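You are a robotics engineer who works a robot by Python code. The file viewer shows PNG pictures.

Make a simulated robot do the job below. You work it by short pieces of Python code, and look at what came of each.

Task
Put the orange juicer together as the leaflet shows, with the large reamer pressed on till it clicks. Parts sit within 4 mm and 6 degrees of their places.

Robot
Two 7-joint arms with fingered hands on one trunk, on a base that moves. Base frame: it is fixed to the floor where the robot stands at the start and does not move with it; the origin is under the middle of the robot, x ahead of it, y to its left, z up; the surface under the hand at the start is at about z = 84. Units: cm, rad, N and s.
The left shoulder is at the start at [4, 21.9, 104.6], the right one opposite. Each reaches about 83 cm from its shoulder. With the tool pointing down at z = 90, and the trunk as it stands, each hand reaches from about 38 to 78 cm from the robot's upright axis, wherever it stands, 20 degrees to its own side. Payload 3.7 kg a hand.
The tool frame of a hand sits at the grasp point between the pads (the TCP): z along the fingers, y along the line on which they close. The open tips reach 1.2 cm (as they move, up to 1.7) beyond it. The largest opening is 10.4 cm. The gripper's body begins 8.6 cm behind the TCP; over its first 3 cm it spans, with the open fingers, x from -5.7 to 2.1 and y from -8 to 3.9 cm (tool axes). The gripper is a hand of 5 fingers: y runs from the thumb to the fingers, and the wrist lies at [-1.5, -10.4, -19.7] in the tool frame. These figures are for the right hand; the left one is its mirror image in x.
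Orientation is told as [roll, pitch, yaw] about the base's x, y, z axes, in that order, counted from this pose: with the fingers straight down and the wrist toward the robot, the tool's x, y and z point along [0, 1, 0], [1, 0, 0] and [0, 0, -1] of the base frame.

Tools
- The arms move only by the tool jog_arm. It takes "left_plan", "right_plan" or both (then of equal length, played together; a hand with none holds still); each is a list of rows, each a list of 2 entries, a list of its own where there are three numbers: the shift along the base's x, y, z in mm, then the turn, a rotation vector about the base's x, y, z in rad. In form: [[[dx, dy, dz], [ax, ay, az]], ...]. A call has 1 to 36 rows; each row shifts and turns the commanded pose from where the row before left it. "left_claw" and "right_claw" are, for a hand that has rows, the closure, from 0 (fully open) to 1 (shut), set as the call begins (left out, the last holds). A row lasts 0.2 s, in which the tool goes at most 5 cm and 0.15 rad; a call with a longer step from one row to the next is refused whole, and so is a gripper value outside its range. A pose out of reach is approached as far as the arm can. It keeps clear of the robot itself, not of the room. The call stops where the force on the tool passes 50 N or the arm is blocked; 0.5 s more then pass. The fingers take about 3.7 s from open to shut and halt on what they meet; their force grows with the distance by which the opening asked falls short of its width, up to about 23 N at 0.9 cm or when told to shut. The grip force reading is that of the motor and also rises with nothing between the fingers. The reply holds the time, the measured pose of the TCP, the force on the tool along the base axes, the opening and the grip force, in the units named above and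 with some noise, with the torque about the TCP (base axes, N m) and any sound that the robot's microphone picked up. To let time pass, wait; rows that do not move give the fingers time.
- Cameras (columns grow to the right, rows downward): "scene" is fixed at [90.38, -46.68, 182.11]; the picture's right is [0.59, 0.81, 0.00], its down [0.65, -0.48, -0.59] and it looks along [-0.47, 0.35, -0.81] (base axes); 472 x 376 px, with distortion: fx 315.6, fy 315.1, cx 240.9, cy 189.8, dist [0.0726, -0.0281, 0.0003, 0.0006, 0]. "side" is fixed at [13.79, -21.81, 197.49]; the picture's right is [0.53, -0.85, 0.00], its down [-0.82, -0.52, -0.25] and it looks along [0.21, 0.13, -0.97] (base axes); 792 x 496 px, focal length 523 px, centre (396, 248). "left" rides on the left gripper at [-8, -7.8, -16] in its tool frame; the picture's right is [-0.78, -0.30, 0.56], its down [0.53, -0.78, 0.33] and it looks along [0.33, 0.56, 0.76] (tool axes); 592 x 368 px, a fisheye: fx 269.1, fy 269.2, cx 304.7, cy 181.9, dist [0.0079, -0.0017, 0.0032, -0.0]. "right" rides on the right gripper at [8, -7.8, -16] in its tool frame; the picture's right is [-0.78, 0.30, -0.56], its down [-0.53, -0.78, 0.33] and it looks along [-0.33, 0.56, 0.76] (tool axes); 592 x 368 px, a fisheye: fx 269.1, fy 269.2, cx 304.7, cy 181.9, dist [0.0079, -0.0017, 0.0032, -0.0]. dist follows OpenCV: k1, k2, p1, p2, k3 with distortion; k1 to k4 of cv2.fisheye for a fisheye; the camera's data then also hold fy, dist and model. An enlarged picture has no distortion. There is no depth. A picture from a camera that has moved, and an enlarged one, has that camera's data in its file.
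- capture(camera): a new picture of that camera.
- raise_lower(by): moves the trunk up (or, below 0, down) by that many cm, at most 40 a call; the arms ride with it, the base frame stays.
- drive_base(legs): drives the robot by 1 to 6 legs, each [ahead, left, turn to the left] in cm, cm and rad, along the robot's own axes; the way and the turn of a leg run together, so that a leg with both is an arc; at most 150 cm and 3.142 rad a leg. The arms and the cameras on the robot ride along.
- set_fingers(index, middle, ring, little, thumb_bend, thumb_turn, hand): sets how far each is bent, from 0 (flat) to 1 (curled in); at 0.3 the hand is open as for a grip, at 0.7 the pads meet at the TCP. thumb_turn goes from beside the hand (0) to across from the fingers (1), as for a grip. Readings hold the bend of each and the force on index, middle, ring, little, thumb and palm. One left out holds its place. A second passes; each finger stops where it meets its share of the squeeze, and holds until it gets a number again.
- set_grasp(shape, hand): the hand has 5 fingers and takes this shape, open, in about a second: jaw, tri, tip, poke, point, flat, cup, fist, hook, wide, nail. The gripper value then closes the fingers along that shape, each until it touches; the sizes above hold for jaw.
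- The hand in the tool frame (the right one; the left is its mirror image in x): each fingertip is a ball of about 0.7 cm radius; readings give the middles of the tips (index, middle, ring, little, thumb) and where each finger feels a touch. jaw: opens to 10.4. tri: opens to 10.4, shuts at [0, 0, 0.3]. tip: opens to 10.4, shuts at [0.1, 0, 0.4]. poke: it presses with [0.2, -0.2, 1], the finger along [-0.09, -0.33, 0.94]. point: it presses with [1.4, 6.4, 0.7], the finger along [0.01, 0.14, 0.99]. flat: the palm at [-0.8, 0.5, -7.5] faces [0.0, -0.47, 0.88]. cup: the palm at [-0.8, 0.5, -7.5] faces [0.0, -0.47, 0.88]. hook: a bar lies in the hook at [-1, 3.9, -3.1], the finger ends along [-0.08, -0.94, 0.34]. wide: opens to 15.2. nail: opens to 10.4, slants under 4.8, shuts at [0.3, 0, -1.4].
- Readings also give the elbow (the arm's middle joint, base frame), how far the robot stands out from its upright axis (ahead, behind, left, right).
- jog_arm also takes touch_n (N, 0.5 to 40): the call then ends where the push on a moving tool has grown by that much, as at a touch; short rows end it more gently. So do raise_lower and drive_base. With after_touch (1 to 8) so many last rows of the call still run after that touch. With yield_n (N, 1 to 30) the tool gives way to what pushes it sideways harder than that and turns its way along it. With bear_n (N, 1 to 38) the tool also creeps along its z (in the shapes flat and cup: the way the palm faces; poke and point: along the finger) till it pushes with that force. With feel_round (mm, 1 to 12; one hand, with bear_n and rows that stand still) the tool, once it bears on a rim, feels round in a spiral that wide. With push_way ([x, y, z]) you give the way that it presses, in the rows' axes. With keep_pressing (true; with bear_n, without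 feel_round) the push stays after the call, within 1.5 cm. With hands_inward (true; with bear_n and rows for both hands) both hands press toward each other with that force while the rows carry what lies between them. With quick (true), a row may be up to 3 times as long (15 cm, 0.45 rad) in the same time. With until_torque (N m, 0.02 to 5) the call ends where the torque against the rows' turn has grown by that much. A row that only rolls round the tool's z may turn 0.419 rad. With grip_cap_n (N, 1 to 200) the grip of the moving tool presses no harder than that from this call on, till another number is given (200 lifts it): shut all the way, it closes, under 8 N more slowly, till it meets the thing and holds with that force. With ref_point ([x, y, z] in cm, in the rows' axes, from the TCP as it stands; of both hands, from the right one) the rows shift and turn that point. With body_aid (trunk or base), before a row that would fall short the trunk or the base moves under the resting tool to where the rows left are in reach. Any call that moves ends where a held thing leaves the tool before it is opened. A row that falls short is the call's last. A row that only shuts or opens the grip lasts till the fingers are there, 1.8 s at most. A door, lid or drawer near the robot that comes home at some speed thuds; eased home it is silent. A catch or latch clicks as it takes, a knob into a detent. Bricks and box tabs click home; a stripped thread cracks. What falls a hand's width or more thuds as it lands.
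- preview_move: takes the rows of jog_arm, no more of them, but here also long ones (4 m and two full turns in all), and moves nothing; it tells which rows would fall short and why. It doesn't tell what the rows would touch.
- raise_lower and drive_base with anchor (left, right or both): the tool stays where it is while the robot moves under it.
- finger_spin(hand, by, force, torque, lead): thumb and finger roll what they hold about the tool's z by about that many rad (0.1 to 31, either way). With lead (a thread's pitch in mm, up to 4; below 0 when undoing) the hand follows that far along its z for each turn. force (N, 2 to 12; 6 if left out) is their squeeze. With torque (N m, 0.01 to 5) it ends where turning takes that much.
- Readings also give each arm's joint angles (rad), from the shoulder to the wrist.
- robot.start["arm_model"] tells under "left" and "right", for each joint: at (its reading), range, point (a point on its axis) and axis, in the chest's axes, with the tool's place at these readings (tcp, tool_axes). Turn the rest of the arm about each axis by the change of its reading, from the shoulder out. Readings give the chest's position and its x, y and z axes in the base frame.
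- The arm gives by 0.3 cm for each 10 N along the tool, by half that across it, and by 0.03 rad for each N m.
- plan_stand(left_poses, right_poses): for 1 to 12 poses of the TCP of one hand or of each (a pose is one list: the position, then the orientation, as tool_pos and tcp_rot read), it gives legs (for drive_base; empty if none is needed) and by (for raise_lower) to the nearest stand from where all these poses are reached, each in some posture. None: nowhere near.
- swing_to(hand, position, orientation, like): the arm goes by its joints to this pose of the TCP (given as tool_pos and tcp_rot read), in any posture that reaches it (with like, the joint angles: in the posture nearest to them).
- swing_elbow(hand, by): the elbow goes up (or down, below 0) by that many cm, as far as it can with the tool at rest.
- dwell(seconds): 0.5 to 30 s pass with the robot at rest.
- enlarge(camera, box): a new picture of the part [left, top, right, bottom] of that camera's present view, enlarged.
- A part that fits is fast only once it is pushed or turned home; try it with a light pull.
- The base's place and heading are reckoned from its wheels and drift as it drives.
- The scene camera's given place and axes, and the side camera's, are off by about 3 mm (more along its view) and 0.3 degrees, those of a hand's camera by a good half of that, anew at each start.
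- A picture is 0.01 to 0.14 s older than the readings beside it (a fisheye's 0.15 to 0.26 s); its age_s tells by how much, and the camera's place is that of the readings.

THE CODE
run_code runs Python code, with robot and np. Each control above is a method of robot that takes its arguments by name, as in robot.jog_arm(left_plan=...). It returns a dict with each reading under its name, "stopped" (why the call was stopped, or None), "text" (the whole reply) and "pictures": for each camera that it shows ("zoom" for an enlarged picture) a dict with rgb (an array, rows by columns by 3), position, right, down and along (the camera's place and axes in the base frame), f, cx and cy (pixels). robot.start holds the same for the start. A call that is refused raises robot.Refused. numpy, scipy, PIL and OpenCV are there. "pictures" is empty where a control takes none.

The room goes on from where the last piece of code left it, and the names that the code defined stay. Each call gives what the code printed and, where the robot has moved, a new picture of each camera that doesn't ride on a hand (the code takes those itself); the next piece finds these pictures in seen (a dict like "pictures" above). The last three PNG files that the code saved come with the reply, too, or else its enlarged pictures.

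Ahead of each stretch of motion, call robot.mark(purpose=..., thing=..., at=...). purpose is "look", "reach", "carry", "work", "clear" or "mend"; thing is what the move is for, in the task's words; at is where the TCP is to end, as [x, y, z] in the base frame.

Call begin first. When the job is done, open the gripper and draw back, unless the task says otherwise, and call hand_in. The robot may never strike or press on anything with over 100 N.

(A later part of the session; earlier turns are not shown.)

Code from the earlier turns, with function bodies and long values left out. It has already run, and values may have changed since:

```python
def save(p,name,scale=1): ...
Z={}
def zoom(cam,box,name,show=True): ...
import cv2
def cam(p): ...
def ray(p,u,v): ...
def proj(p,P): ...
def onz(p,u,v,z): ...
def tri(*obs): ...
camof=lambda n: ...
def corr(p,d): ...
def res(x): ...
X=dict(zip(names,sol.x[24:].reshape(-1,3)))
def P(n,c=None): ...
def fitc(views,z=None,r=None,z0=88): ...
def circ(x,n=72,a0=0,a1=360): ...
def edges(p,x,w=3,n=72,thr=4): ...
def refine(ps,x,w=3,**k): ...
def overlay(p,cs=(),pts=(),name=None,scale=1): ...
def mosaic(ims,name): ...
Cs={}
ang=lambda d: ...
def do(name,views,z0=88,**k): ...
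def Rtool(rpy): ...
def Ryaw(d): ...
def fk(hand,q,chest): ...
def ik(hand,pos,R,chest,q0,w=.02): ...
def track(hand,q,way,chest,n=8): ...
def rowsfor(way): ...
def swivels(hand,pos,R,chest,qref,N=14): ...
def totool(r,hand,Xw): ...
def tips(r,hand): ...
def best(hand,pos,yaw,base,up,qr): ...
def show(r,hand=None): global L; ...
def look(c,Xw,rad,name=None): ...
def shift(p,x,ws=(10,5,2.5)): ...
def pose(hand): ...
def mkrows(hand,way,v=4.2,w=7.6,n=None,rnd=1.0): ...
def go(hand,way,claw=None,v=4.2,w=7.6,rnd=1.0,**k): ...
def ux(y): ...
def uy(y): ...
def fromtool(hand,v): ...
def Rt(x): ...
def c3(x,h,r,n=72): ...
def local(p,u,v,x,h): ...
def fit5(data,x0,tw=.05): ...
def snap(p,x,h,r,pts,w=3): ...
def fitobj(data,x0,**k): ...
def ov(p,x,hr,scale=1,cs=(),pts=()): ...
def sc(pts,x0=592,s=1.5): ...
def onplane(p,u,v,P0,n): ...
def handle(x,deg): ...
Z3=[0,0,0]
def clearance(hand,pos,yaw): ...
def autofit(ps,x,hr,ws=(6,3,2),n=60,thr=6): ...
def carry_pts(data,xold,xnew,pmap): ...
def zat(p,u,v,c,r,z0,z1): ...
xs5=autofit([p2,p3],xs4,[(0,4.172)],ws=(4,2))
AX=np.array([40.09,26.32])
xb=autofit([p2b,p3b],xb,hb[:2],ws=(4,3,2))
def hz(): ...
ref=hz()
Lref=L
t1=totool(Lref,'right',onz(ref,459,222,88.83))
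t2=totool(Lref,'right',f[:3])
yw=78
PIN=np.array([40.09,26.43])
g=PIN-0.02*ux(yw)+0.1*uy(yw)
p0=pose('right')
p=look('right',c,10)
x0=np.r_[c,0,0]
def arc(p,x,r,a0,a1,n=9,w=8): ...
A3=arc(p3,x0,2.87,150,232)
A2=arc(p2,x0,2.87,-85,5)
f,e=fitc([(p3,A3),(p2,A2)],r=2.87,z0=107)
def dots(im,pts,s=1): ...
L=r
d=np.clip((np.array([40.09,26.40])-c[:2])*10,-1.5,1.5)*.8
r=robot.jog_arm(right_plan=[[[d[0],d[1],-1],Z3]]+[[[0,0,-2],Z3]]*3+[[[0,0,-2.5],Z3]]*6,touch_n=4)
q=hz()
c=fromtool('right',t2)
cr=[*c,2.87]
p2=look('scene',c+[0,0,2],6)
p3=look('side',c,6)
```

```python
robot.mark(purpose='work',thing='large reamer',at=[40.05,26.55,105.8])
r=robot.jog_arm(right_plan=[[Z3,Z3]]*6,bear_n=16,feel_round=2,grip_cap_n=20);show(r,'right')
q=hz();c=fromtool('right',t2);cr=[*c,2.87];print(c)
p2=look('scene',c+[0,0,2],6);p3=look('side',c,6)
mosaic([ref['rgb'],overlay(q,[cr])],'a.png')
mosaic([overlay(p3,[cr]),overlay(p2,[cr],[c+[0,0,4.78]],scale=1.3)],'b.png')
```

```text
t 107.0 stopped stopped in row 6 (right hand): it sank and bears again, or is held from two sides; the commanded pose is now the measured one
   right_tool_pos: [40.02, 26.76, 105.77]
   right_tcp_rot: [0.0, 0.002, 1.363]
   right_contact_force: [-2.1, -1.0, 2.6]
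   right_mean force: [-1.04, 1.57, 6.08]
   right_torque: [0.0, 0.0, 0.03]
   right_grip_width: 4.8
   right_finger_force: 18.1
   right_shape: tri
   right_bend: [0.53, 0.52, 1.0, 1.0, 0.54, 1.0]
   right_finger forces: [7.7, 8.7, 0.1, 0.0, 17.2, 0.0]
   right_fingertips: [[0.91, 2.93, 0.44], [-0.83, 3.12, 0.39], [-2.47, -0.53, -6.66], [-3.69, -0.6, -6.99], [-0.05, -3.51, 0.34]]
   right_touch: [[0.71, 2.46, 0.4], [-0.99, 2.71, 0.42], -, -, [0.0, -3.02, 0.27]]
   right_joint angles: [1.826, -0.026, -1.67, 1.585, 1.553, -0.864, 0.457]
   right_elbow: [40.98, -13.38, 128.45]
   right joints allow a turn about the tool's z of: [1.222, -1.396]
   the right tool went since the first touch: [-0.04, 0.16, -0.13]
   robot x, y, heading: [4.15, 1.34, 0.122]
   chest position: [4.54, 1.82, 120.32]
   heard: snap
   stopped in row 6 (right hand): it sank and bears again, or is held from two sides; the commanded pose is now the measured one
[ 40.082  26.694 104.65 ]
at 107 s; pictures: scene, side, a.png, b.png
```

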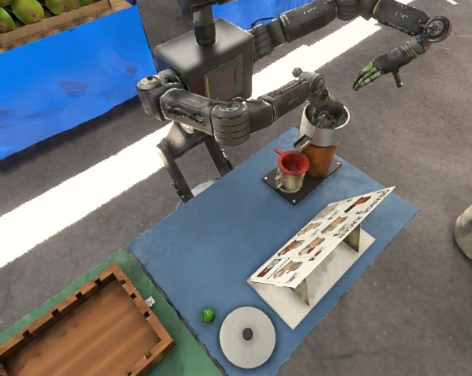

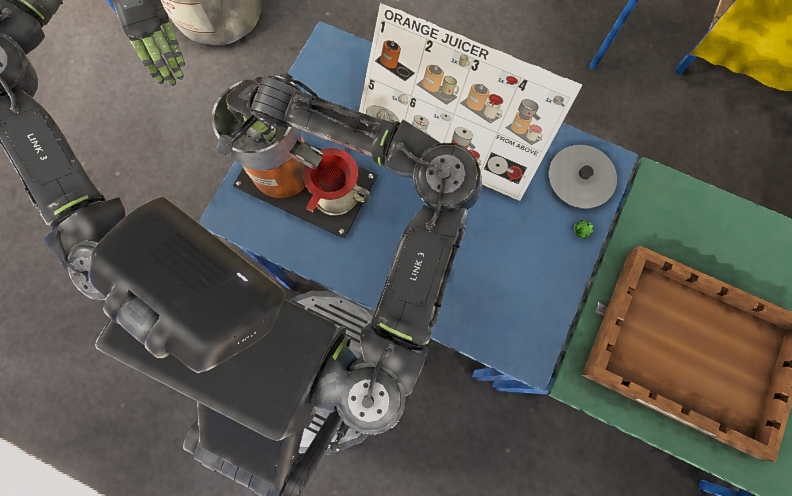

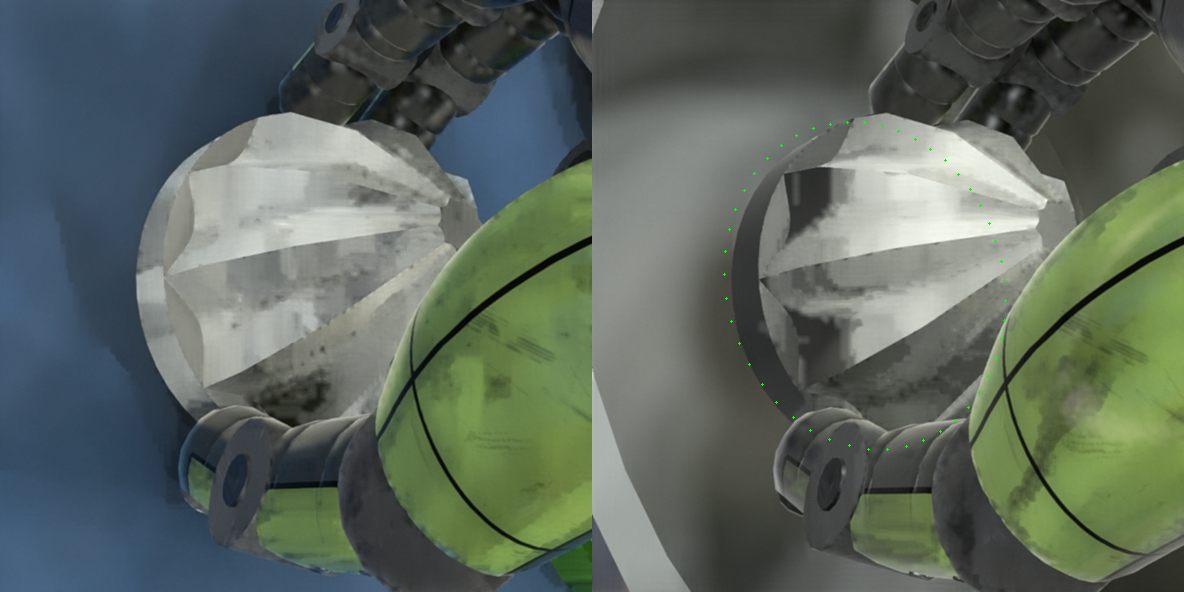

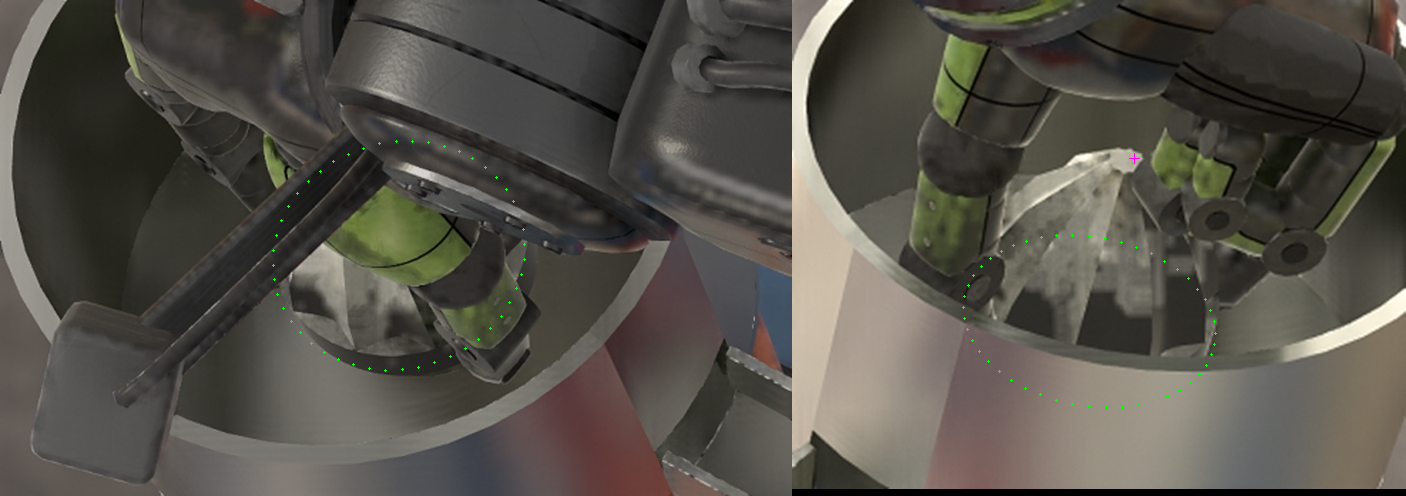

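```python
robot.mark(purpose='work',thing='large reamer',at=[40.0,26.7,105.95])
r=robot.jog_arm(right_plan=[[[0,0,.6],Z3]]*4+[[Z3,Z3]]*2,touch_n=7);show(r,'right')
```

```text
t 108.6 stopped None
   right_tool_pos: [39.98, 26.62, 105.81]
   right_tcp_rot: [-0.001, 0.002, 1.363]
   right_contact_force: [-1.2, -1.7, 0.5]
   right_mean force: [-0.26, -0.37, -0.14]
   right_torque: [0.04, 0.0, 0.11]
   right_grip_width: 4.75
   right_finger_force: 15.4
   right_shape: tri
   right_bend: [0.52, 0.51, 1.0, 1.0, 0.51, 1.0]
   right_finger forces: [6.6, 7.4, 0.1, 0.1, 15.2, 0.1]
   right_fingertips: [[0.81, 3.01, 0.49], [-0.76, 3.09, 0.39], [-2.47, -0.53, -6.66], [-3.69, -0.6, -6.99], [-0.05, -3.51, 0.34]]
   right_touch: [[0.7, 2.67, 0.4], [-0.97, 2.75, 0.4], -, -, [0.07, -3.01, 0.36]]
   right_joint angles: [1.826, -0.024, -1.669, 1.588, 1.553, -0.866, 0.457]
   right_elbow: [41.04, -13.45, 128.43]
   right joints allow a turn about the tool's z of: [1.222, -1.396]
   robot x, y, heading: [4.15, 1.34, 0.122]
   chest position: [4.57, 1.85, 120.33]
at 109 s; pictures: scene, side
```

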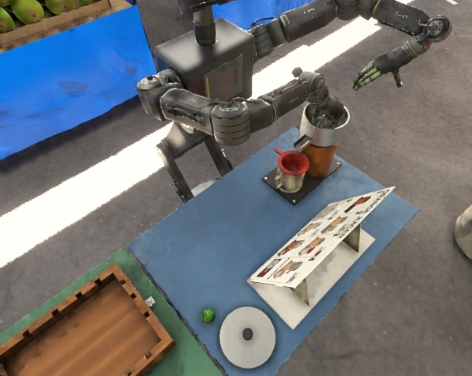

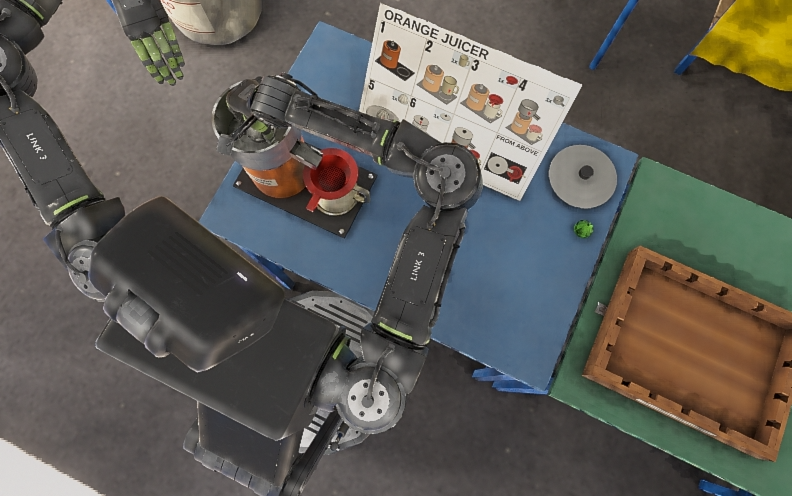

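```python
r=robot.jog_arm(right_plan=[[[0,0,.6],Z3]]*6+[[Z3,Z3]]*2,touch_n=3.5);show(r,'right')
```

```text
t 110.0 stopped stopped in row 4 (right hand): the force on the tool changed by as much as was asked; the commanded pose now lies on the row's line, as far along as the tool got
   right_tool_pos: [39.98, 26.62, 105.82]
   right_tcp_rot: [-0.001, 0.0, 1.363]
   right_contact_force: [-0.4, -0.5, -1.3]
   right_torque: [-0.02, 0.0, 0.1]
   right_grip_width: 4.72
   right_finger_force: 15.1
   right_shape: tri
   right_bend: [0.52, 0.51, 1.0, 1.0, 0.51, 1.0]
   right_finger forces: [6.8, 7.7, 0.0, 0.0, 14.8, 0.0]
   right_fingertips: [[0.81, 3.01, 0.49], [-0.76, 3.09, 0.39], [-2.47, -0.53, -6.66], [-3.69, -0.6, -6.99], [-0.05, -3.51, 0.34]]
   right_touch: [[0.63, 2.61, 0.39], [-0.81, 2.7, 0.52], -, -, [0.1, -3.01, 0.28]]
   right_joint angles: [1.826, -0.024, -1.669, 1.588, 1.552, -0.866, 0.457]
   right_elbow: [41.32, -13.42, 128.17]
   right joints allow a turn about the tool's z of: [1.222, -1.396]
   robot x, y, heading: [4.15, 1.34, 0.122]
   chest position: [4.58, 1.86, 120.33]
   stopped in row 4 (right hand): the force on the tool changed by as much as was asked; the commanded pose now lies on the row's line, as far along as the tool got
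at 110 s; pictures: scene, side
```

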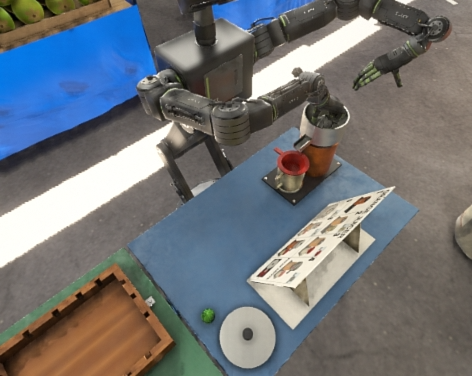

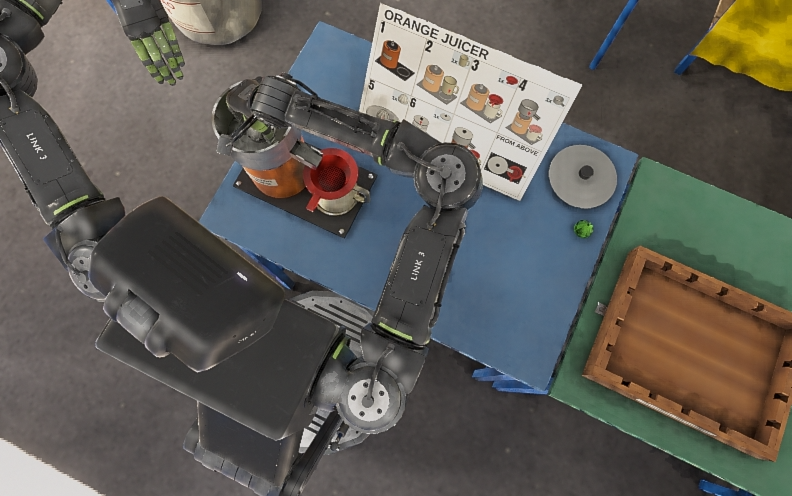

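```python
robot.mark(purpose='clear',thing='large reamer',at=[40,26.5,114.5])
r=robot.jog_arm(right_plan=[[Z3,Z3]],right_claw=.28);show(r,'right')
p=look('side',Cs['lid'],10);print('lid',shift(p,Cs['lid'],ws=(8,3)))
p0=pose('right')
if L['right_grip_width']>7:
    go('right',[[p0[0],p0[1]-.1,114,p0[3]],[41,23,115,p0[3]-3]],v=3.5,rnd=.8)
p2=look('scene',[*AX,108],8);p3=look('side',[*AX,107],8)
cr=[*AX,104.69,2.87]
mosaic([overlay(p3,[cr],[[*AX,109.47]]),overlay(p2,[cr],[[*AX,109.47]],scale=1.3)],'b.png')
```

```text
t 111.3 stopped None
   right_tool_pos: [39.88, 26.8, 105.77]
   right_tcp_rot: [0.0, 0.002, 1.361]
   right_contact_force: [-0.2, 1.0, -0.5]
   right_mean force: [-0.22, -0.04, -0.13]
   right_torque: [-0.01, 0.0, -0.01]
   right_grip_width: 7.77
   right_finger_force: 0.0
   right_shape: tri
   right_bend: [0.41, 0.41, 0.97, 0.97, 0.4, 0.99]
   right_finger forces: [0.0, 0.1, 0.1, 0.0, 0.0, 0.1]
   right_fingertips: [[0.85, 4.52, 0.34], [-0.89, 4.51, 0.38], [-2.52, -0.71, -5.84], [-3.65, -0.81, -6.29], [0.01, -4.56, 0.32]]
   right_joint angles: [1.826, -0.026, -1.667, 1.587, 1.553, -0.867, 0.459]
   right_elbow: [40.82, -13.48, 128.21]
   right joints allow a turn about the tool's z of: [1.222, -1.396]
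   robot x, y, heading: [4.15, 1.34, 0.122]
   chest position: [4.59, 1.87, 120.33]
lid (array([ 75.697, -33.126,  85.335,   7.788]), 0.017743761428753044)
t 113.0 stopped None
   right_tool_pos: [41.15, 22.93, 115.19]
   right_tcp_rot: [0.001, -0.001, 1.314]
   right_contact_force: [0.6, -0.6, 0.5]
   right_torque: [-0.01, 0.01, -0.01]
   right_grip_width: 7.77
   right_finger_force: 0.1
   right_shape: tri
   right_bend: [0.41, 0.41, 0.95, 0.96, 0.4, 0.99]
   right_finger forces: [0.0, 0.1, 0.0, 0.1, 0.0, 0.1]
   right_fingertips: [[0.78, 4.5, 0.41], [-0.89, 4.51, 0.38], [-2.46, -0.65, -5.59], [-3.64, -0.81, -6.2], [0.01, -4.56, 0.32]]
   right_joint angles: [1.957, 0.091, -1.529, 1.602, 1.719, -1.023, 0.401]
   right_elbow: [40.03, -17.46, 132.36]
   right joints allow a turn about the tool's z of: [1.396, -1.571]
   robot x, y, heading: [4.15, 1.34, 0.122]
   chest position: [4.57, 1.77, 120.3]
at 113 s; pictures: scene, side, b.png
```

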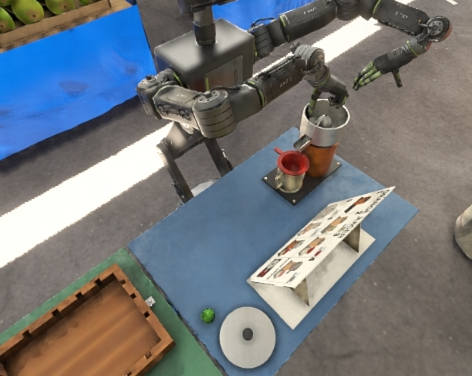

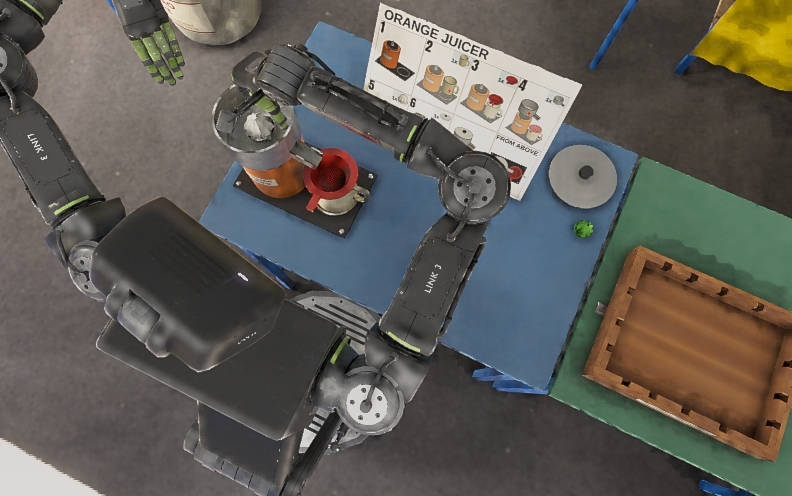

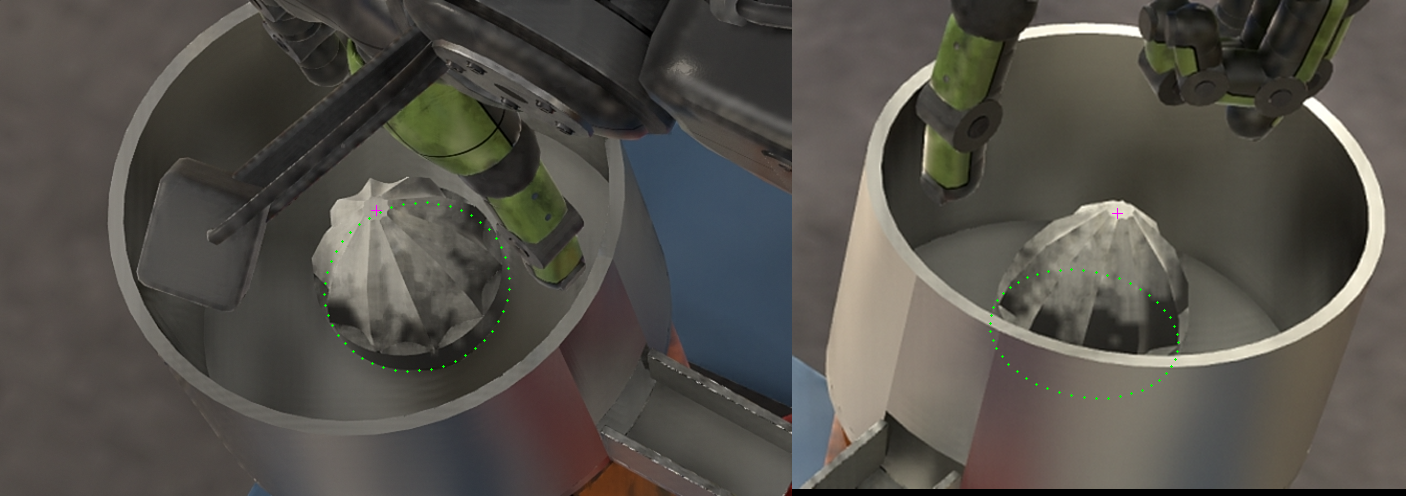

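```python
KN=np.array([75.68,-33.15]);yl_=8
robot.mark(purpose='reach',thing='lid',at=[*KN,87.2])
go('right',[[45,8,114.5,60],[61,-29,104,16],[*KN,95,yl_],[*KN,90,yl_]],claw=.48)
p=look('right',[*KN,87],6);p2=look('scene',[*KN,88],11)
mosaic([overlay(p,[Cs['knob']],tips(L,'right')),overlay(p2,[Cs['lid'],Cs['knob']],scale=1.5)],'a.png')
```

```text
t 118.4 stopped None
   right_tool_pos: [75.77, -33.1, 89.98]
   right_tcp_rot: [0.006, -0.004, 0.139]
   right_contact_force: [-0.6, -0.7, -0.6]
   right_torque: [0.0, -0.03, 0.0]
   right_grip_width: 5.27
   right_finger_force: 0.0
   right_shape: tri
   right_bend: [0.49, 0.49, 0.95, 0.96, 0.5, 1.0]
   right_finger forces: [0.0, 0.0, 0.1, 0.0, 0.1, 0.1]
   right_fingertips: [[0.79, 3.41, 0.41], [-0.84, 3.41, 0.43], [-2.49, -0.68, -5.53], [-3.74, -0.8, -6.19], [0.03, -3.48, 0.23]]
   right_joint angles: [1.433, 0.789, -1.726, 0.805, 1.693, -0.668, -0.017]
   right_elbow: [36.67, -38.29, 117.02]
   right joints allow a turn about the tool's z of: [1.396, -0.349]
   robot x, y, heading: [4.15, 1.34, 0.122]
   chest position: [4.61, 1.47, 120.31]
at 118 s; pictures: scene, side, a.png
```

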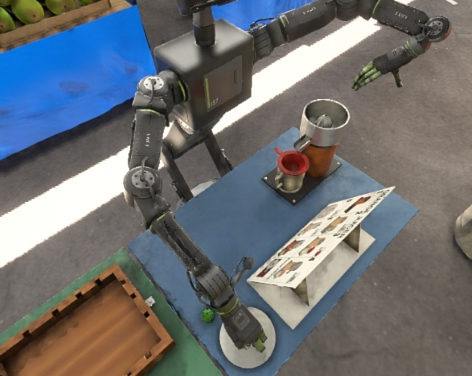

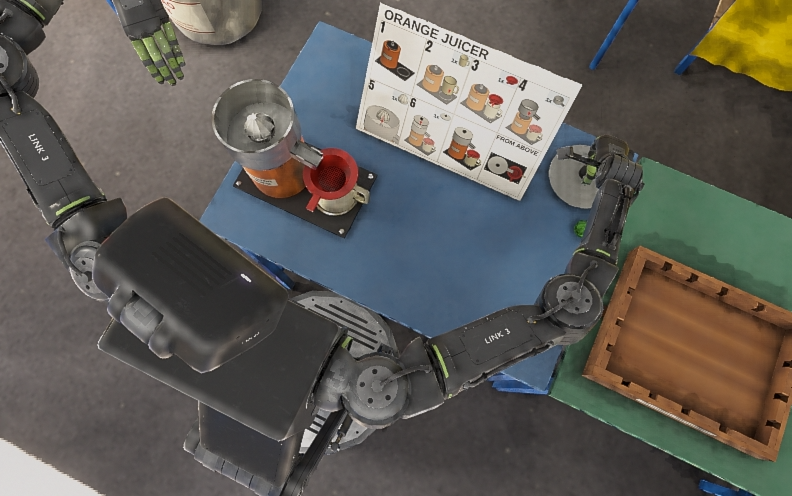

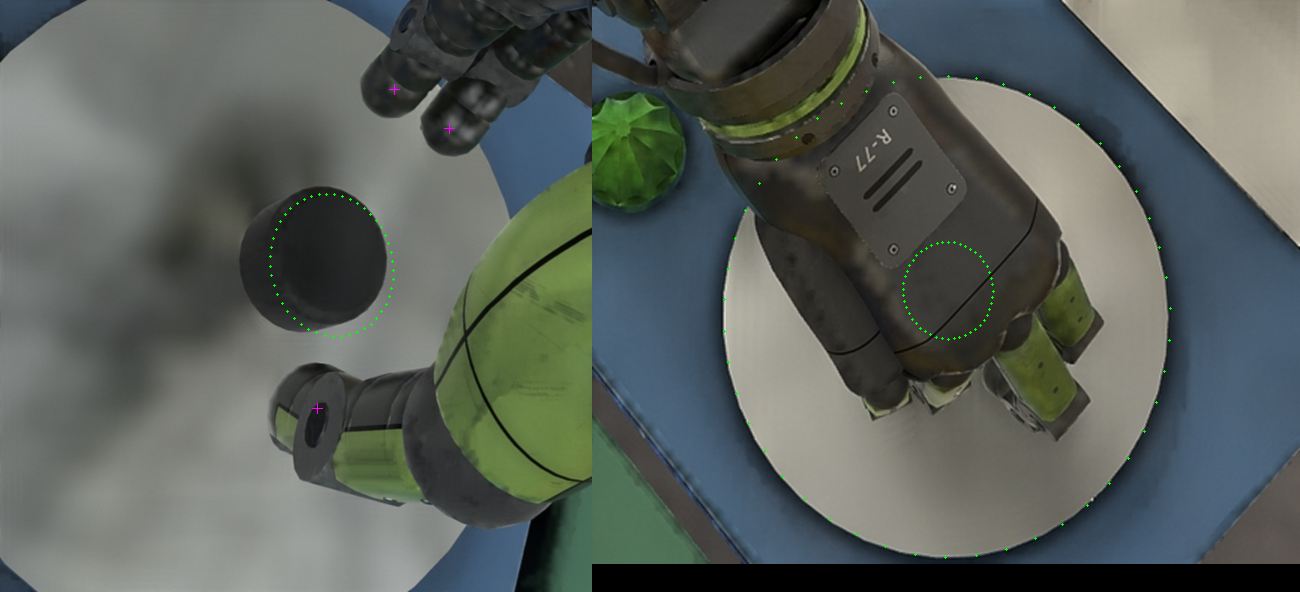

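```python
f,e=fitc([(p,[(322,186),(360,201),(381,232),(386,262),(375,301),(350,320)])],z=87.75,r=1.5);print(f,e)
print('head bottom',zat(p,240,262,f,1.5,85,87.7))
d=(f[:2]*.7+KN*.3-np.array(L['right_tool_pos'][:2]))*10;print(d)
rows=[[[d[0]/2,d[1]/2,-6],Z3]]*2+[[[0,0,-k],Z3] for k in (6,5,3)]
r=robot.jog_arm(right_plan=rows);show(r,'right')
r=robot.jog_arm(right_plan=[[Z3,Z3]]*3,right_claw=.88,grip_cap_n=15);show(r,'right')
ref=hz();Lref=L;p2=look('scene',[*KN,88],11)
mosaic([overlay(ref,pts=tips(L,'right')),overlay(p2,[Cs['lid']],scale=1.5)],'a.png')
```

```text
[ 75.868 -33.027  87.75    1.5  ] 0.00814989866480044
head bottom 86.4435853324654
[0.414 0.363]
t 119.9 stopped None
   right_tool_pos: [75.67, -33.05, 87.28]
   right_tcp_rot: [0.006, -0.004, 0.139]
   right_contact_force: [0.1, -0.4, 0.3]
   right_torque: [-0.02, 0.02, 0.02]
   right_grip_width: 5.27
   right_finger_force: 0.1
   right_shape: tri
   right_bend: [0.49, 0.49, 0.95, 0.96, 0.5, 1.0]
   right_finger forces: [0.1, 0.1, 0.0, 0.0, 0.0, 0.0]
   right_fingertips: [[0.79, 3.41, 0.41], [-0.84, 3.41, 0.43], [-2.49, -0.68, -5.53], [-3.74, -0.8, -6.19], [0.03, -3.48, 0.23]]
   right_joint angles: [1.396, 0.761, -1.765, 0.757, 1.756, -0.611, -0.056]
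   right_elbow: [37.0, -37.32, 115.76]
   right joints allow a turn about the tool's z of: [0.0, 0.0]
   robot x, y, heading: [4.15, 1.34, 0.122]
   chest position: [4.61, 1.47, 120.33]
t 121.5 stopped None
   right_tool_pos: [75.68, -33.09, 87.23]
   right_tcp_rot: [0.006, -0.004, 0.139]
   right_contact_force: [1.2, -0.3, 0.0]
   right_mean force: [0.12, -0.03, 0.28]
   right_torque: [0.0, -0.03, -0.01]
   right_grip_width: 2.46
   right_finger_force: 14.9
   right_shape: tri
   right_bend: [0.62, 0.61, 1.0, 1.0, 0.6, 1.0]
   right_finger forces: [5.6, 6.4, 0.0, 0.0, 12.0, 0.0]
   right_fingertips: [[0.9, 1.77, 0.3], [-0.9, 1.89, 0.36], [-2.5, -0.72, -6.4], [-3.65, -0.72, -6.76], [-0.01, -1.86, 0.17]]
   right_touch: [[0.67, 1.28, 0.42], [-0.73, 1.47, 0.39], -, -, [-0.11, -1.23, 0.29]]
   right_joint angles: [1.395, 0.759, -1.765, 0.756, 1.756, -0.609, -0.058]
   right_elbow: [37.08, -37.05, 115.65]
   right joints allow a turn about the tool's z of: [0.0, 0.0]
   robot x, y, heading: [4.15, 1.34, 0.122]
   chest position: [4.62, 1.47, 120.33]
at 122 s; pictures: scene, side, a.png
```

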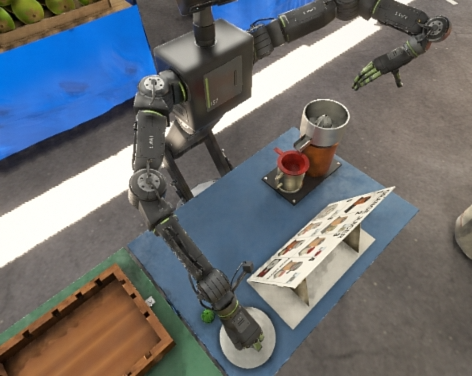

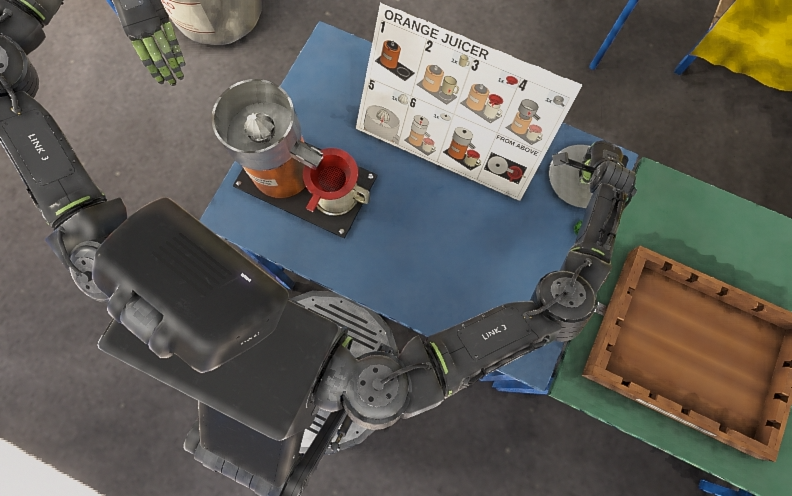

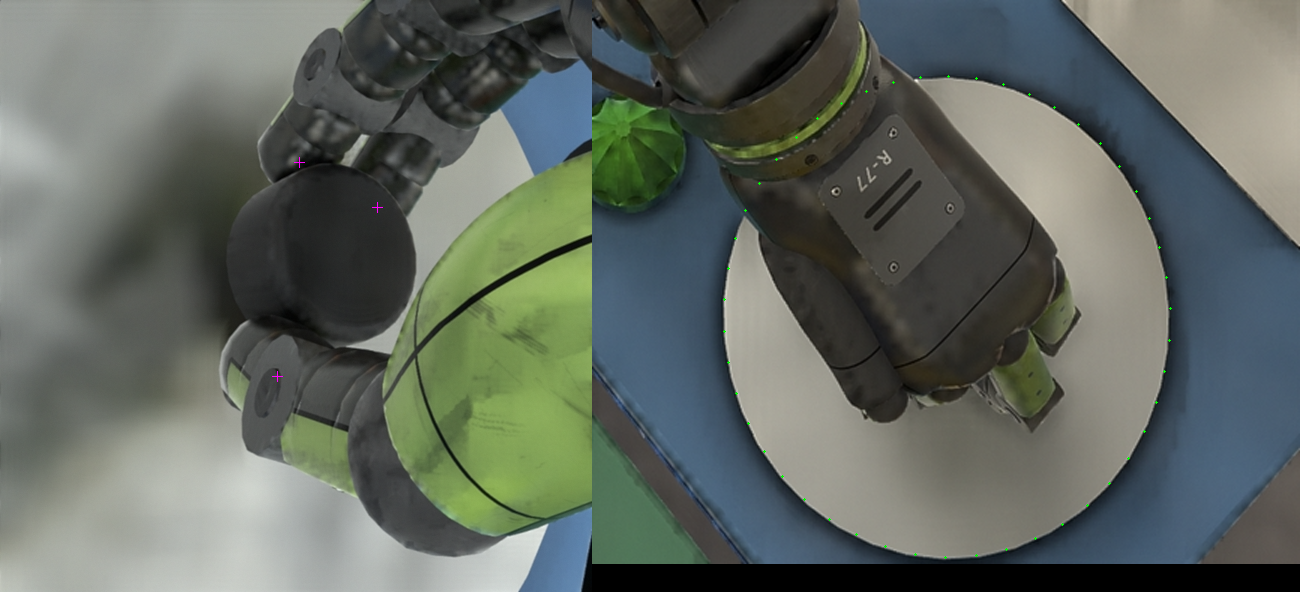

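```python
yw=70;g=np.array([40.03,26.45])
robot.mark(purpose='carry',thing='lid',at=[*g,112.6])
p0=pose('right')
go('right',[[p0[0]-.3,p0[1]-.5,94,8],[58,-33,104,20],[44,6,116.3,62],[*g,116.3,yw],[*g,114.4,yw]],v=3.5,rnd=1.1)
xl=np.r_[fromtool('right',[0,.15,1.9]),0,0];hl=[(0,7.788),(2.5,1.5)]
p2=look('scene',xl[:3]-[0,0,1],11);p3=look('side',xl[:3]-[0,0,1],10)
xl=autofit([p2,p3],xl,hl[:1],ws=(5,3,2))
mosaic([ref['rgb'],hz()['rgb']],'a.png');mosaic([ov(p3,xl,hl),ov(p2,xl,hl,1.3)],'b.png')
```

```text
t 128.5 stopped None
   right_tool_pos: [39.84, 26.4, 114.4]
   right_tcp_rot: [0.004, -0.008, 1.216]
   right_contact_force: [0.5, 0.2, -1.4]
   right_torque: [0.03, -0.04, 0.01]
   right_grip_width: 2.31
   right_finger_force: 14.5
   right_shape: tri
   right_bend: [0.62, 0.62, 1.0, 1.0, 0.61, 1.0]
   right_finger forces: [5.9, 7.8, 0.0, 0.0, 12.0, 0.0]
   right_fingertips: [[0.83, 1.67, 0.37], [-0.85, 1.92, 0.33], [-2.54, -0.37, -6.48], [-3.78, -0.6, -7.21], [0.03, -1.93, 0.32]]
   right_touch: [[0.55, 1.27, 0.33], [-0.57, 1.52, 0.42], -, -, [-0.11, -1.39, 0.29]]
   right_joint angles: [1.991, -0.021, -1.571, 1.555, 1.651, -0.995, 0.583]
   right_elbow: [39.53, -13.67, 133.1]
   right joints allow a turn about the tool's z of: [1.047, -1.396]
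   robot x, y, heading: [4.15, 1.34, 0.122]
   chest position: [4.46, 1.76, 120.56]
centre [ 40.006  26.482 112.342] tilt [ 0.402 -0.159] 0.017
at 129 s; pictures: scene, side, a.png, b.png
```

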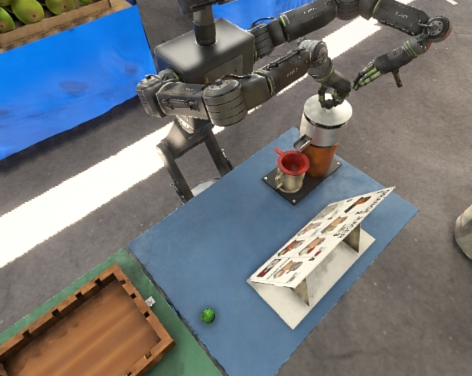

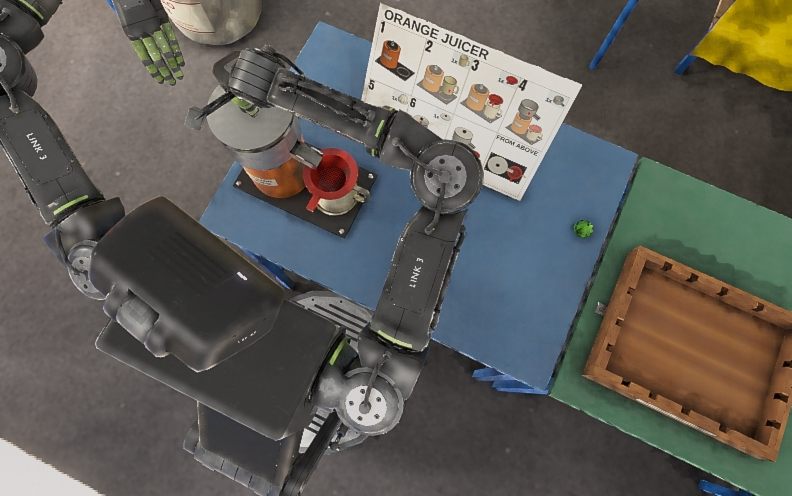

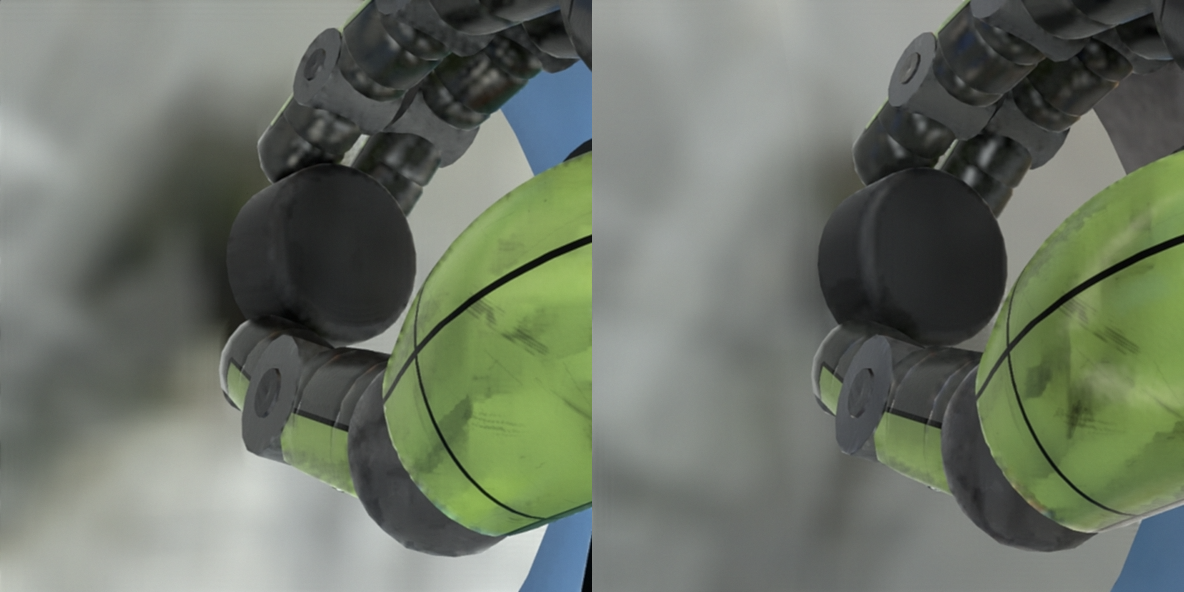

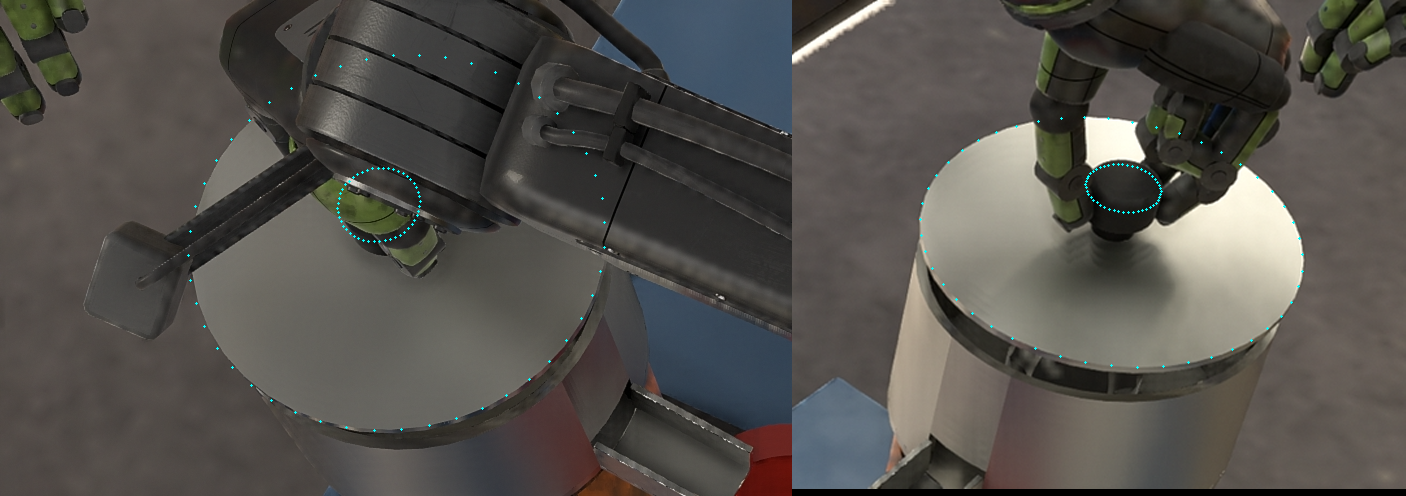

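```python
pz=np.array(L['right_tool_pos'])
r=robot.jog_arm(right_plan=[[[0,-.6,-3],Z3],[[0,-.4,-4],Z3]]+[[[0,0,-k],Z3] for k in (4,3,3,2,2,2)],touch_n=3);show(r,'right')
xl=xl+np.r_[np.array(L['right_tool_pos'])-pz,0,0]
p2=look('scene',xl[:3]-[0,0,1],11);p3=look('side',xl[:3]-[0,0,1],10)
xl=autofit([p2,p3],xl,hl[:1],ws=(5,3,2))
mosaic([ov(p3,xl,hl),ov(p2,xl,hl,1.3)],'b.png')
```

```text
t 130.7 stopped stopped in row 8 (right hand): the force on the tool changed by as much as was asked; the commanded pose now lies on the row's line, as far along as the tool got
   right_tool_pos: [39.97, 26.24, 112.54]
   right_tcp_rot: [0.003, -0.008, 1.215]
   right_contact_force: [0.7, -0.1, 0.7]
   right_torque: [0.0, 0.02, 0.02]
   right_grip_width: 2.34
   right_finger_force: 15.1
   right_shape: tri
   right_bend: [0.62, 0.61, 1.0, 1.0, 0.61, 1.0]
   right_finger forces: [6.2, 8.3, 0.0, 0.1, 12.6, 0.0]
   right_fingertips: [[0.79, 1.8, 0.43], [-0.85, 1.92, 0.33], [-2.54, -0.37, -6.48], [-3.78, -0.6, -7.21], [0.03, -1.93, 0.32]]
   right_touch: [[0.57, 1.24, 0.41], [-0.55, 1.53, 0.4], -, -, [-0.05, -1.37, 0.28]]
   right_joint angles: [1.963, -0.016, -1.595, 1.583, 1.609, -0.969, 0.611]
   right_elbow: [39.71, -13.65, 132.49]
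   right joints allow a turn about the tool's z of: [1.047, -1.396]
   robot x, y, heading: [4.15, 1.34, 0.122]
   chest position: [4.45, 1.76, 120.56]
   stopped in row 8 (right hand): the force on the tool changed by as much as was asked; the commanded pose now lies on the row's line, as far along as the tool got
centre [ 40.095  26.222 110.702] tilt [ 0.111 -0.028] 0.014
at 131 s; pictures: scene, side, b.png
```

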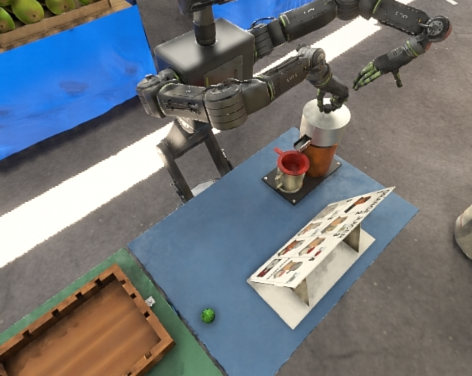

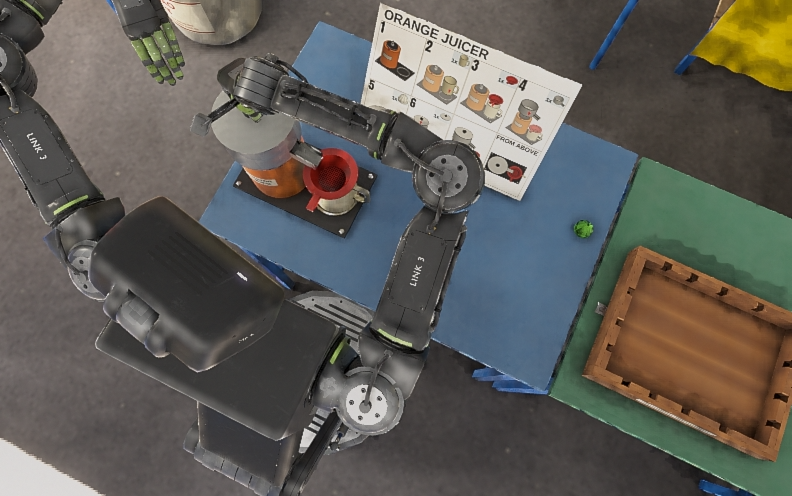

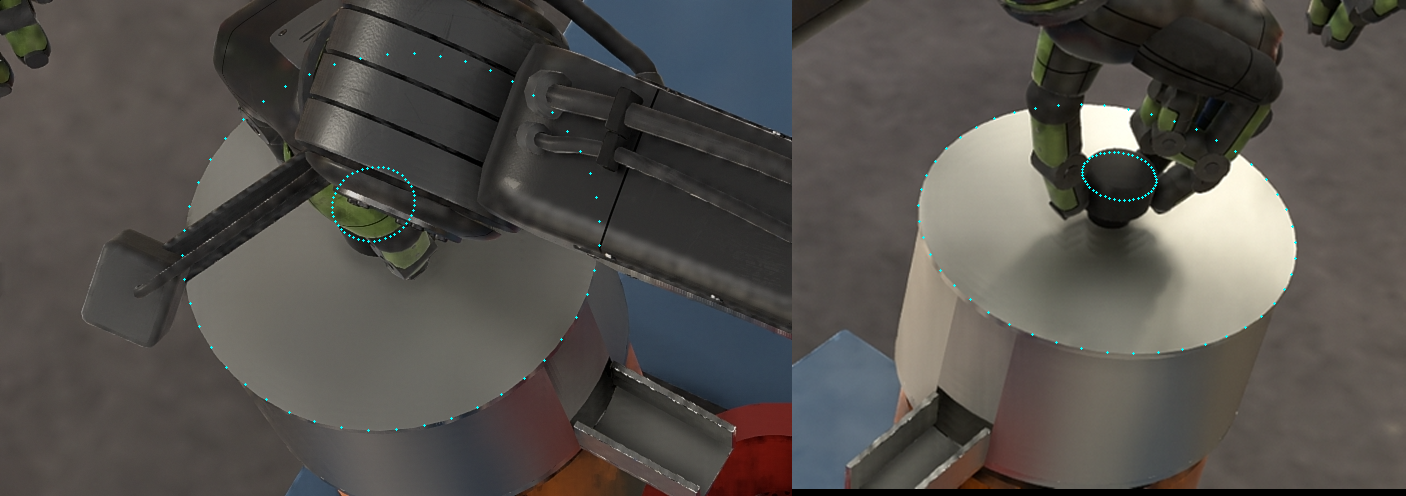

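```python
robot.mark(purpose='clear',thing='lid',at=[47,-18,118])
r=robot.jog_arm(right_plan=[[Z3,Z3]],right_claw=.5);L=r;print(r['right_grip_width'],r['right_finger forces'])
p0=pose('right')
if r['right_grip_width']>4.2: go('right',[[p0[0],p0[1],119,p0[3]],[47,-18,118,40]],claw=0)
p2=look('scene',[41,18,98],21);p3=look('side',[41,19,99],17)
a2=look('scene',xl[:3],11);a3=look('side',xl[:3],10)
print('lid');xl=autofit([a2,a3],xl,hl[:1],ws=(4,3,2))
b2=look('scene',[41.8,11,92],11);b3=look('side',[41.8,11,92],11)
print('strainer');xs6=autofit([b2,b3],xs5,[(0,4.172)],ws=(4,2))
a=np.radians(186.7);tp=[xs6[:3]+[9*np.cos(a),9*np.sin(a),.3]]
hp=handle(np.r_[Cs['ring'][:2],96.52,0,0],-83.3)
a=np.radians(-83.3);dv=np.array([np.cos(a),np.sin(a),0]);nv=np.array([-dv[1],dv[0],0]);sp=[np.r_[AX,104.12]+13.03*dv+s*1.44*nv for s in(-1,1)]
mb=[*Cs['ring'][:2],85.0,4.55]
mosaic([overlay(p3,pts=sp+tp+hp+[[*AX,113.25]]),overlay(p2,pts=sp+tp+hp+[[*AX,113.25]],scale=1.3)],'a.png')
mosaic([overlay(b3,[mb],tp+hp+sp),overlay(b2,[mb],tp+hp+sp,scale=1.3)],'b.png')
e3=look('side',[64,-32,85],12);mosaic([overlay(e3,pts=[[64.38,-39.15,85.5],X['lf1']])],'c.png')
```

```text
5.22 [0.1, 0.0, 0.1, 0.0, 0.0, 0.0]
t 136.3 stopped None
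   right_tool_pos: [47.09, -17.8, 118.12]
   right_tcp_rot: [0.003, 0.0, 0.702]
   right_contact_force: [0.3, -0.5, 0.4]
   right_torque: [0.0, -0.01, 0.02]
   right_grip_width: 10.31
   right_finger_force: 0.0
   right_shape: tri
   right_bend: [0.32, 0.3, 0.95, 0.96, 0.3, 0.97]
   right_finger forces: [0.0, 0.1, 0.0, 0.0, 0.0, 0.0]
   right_fingertips: [[0.8, 5.44, 0.42], [-0.78, 5.96, 0.42], [-2.59, -0.68, -5.54], [-3.72, -0.87, -6.14], [-0.04, -6.1, 0.2]]
   right_joint angles: [2.061, 1.258, -1.496, 2.082, 1.791, -1.34, 0.316]
   right_elbow: [24.51, -47.89, 126.27]
   right joints allow a turn about the tool's z of: [2.967, -2.967]
   robot x, y, heading: [4.15, 1.34, 0.122]
   chest position: [4.48, 1.44, 120.41]
lid
centre [ 40.062  26.225 110.675] tilt [0.073 0.166] 0.019
strainer
centre [41.967 12.376 96.891] tilt [0.402 0.03 ] 0.01
at 136 s; pictures: scene, side, a.png, b.png, c.png
```

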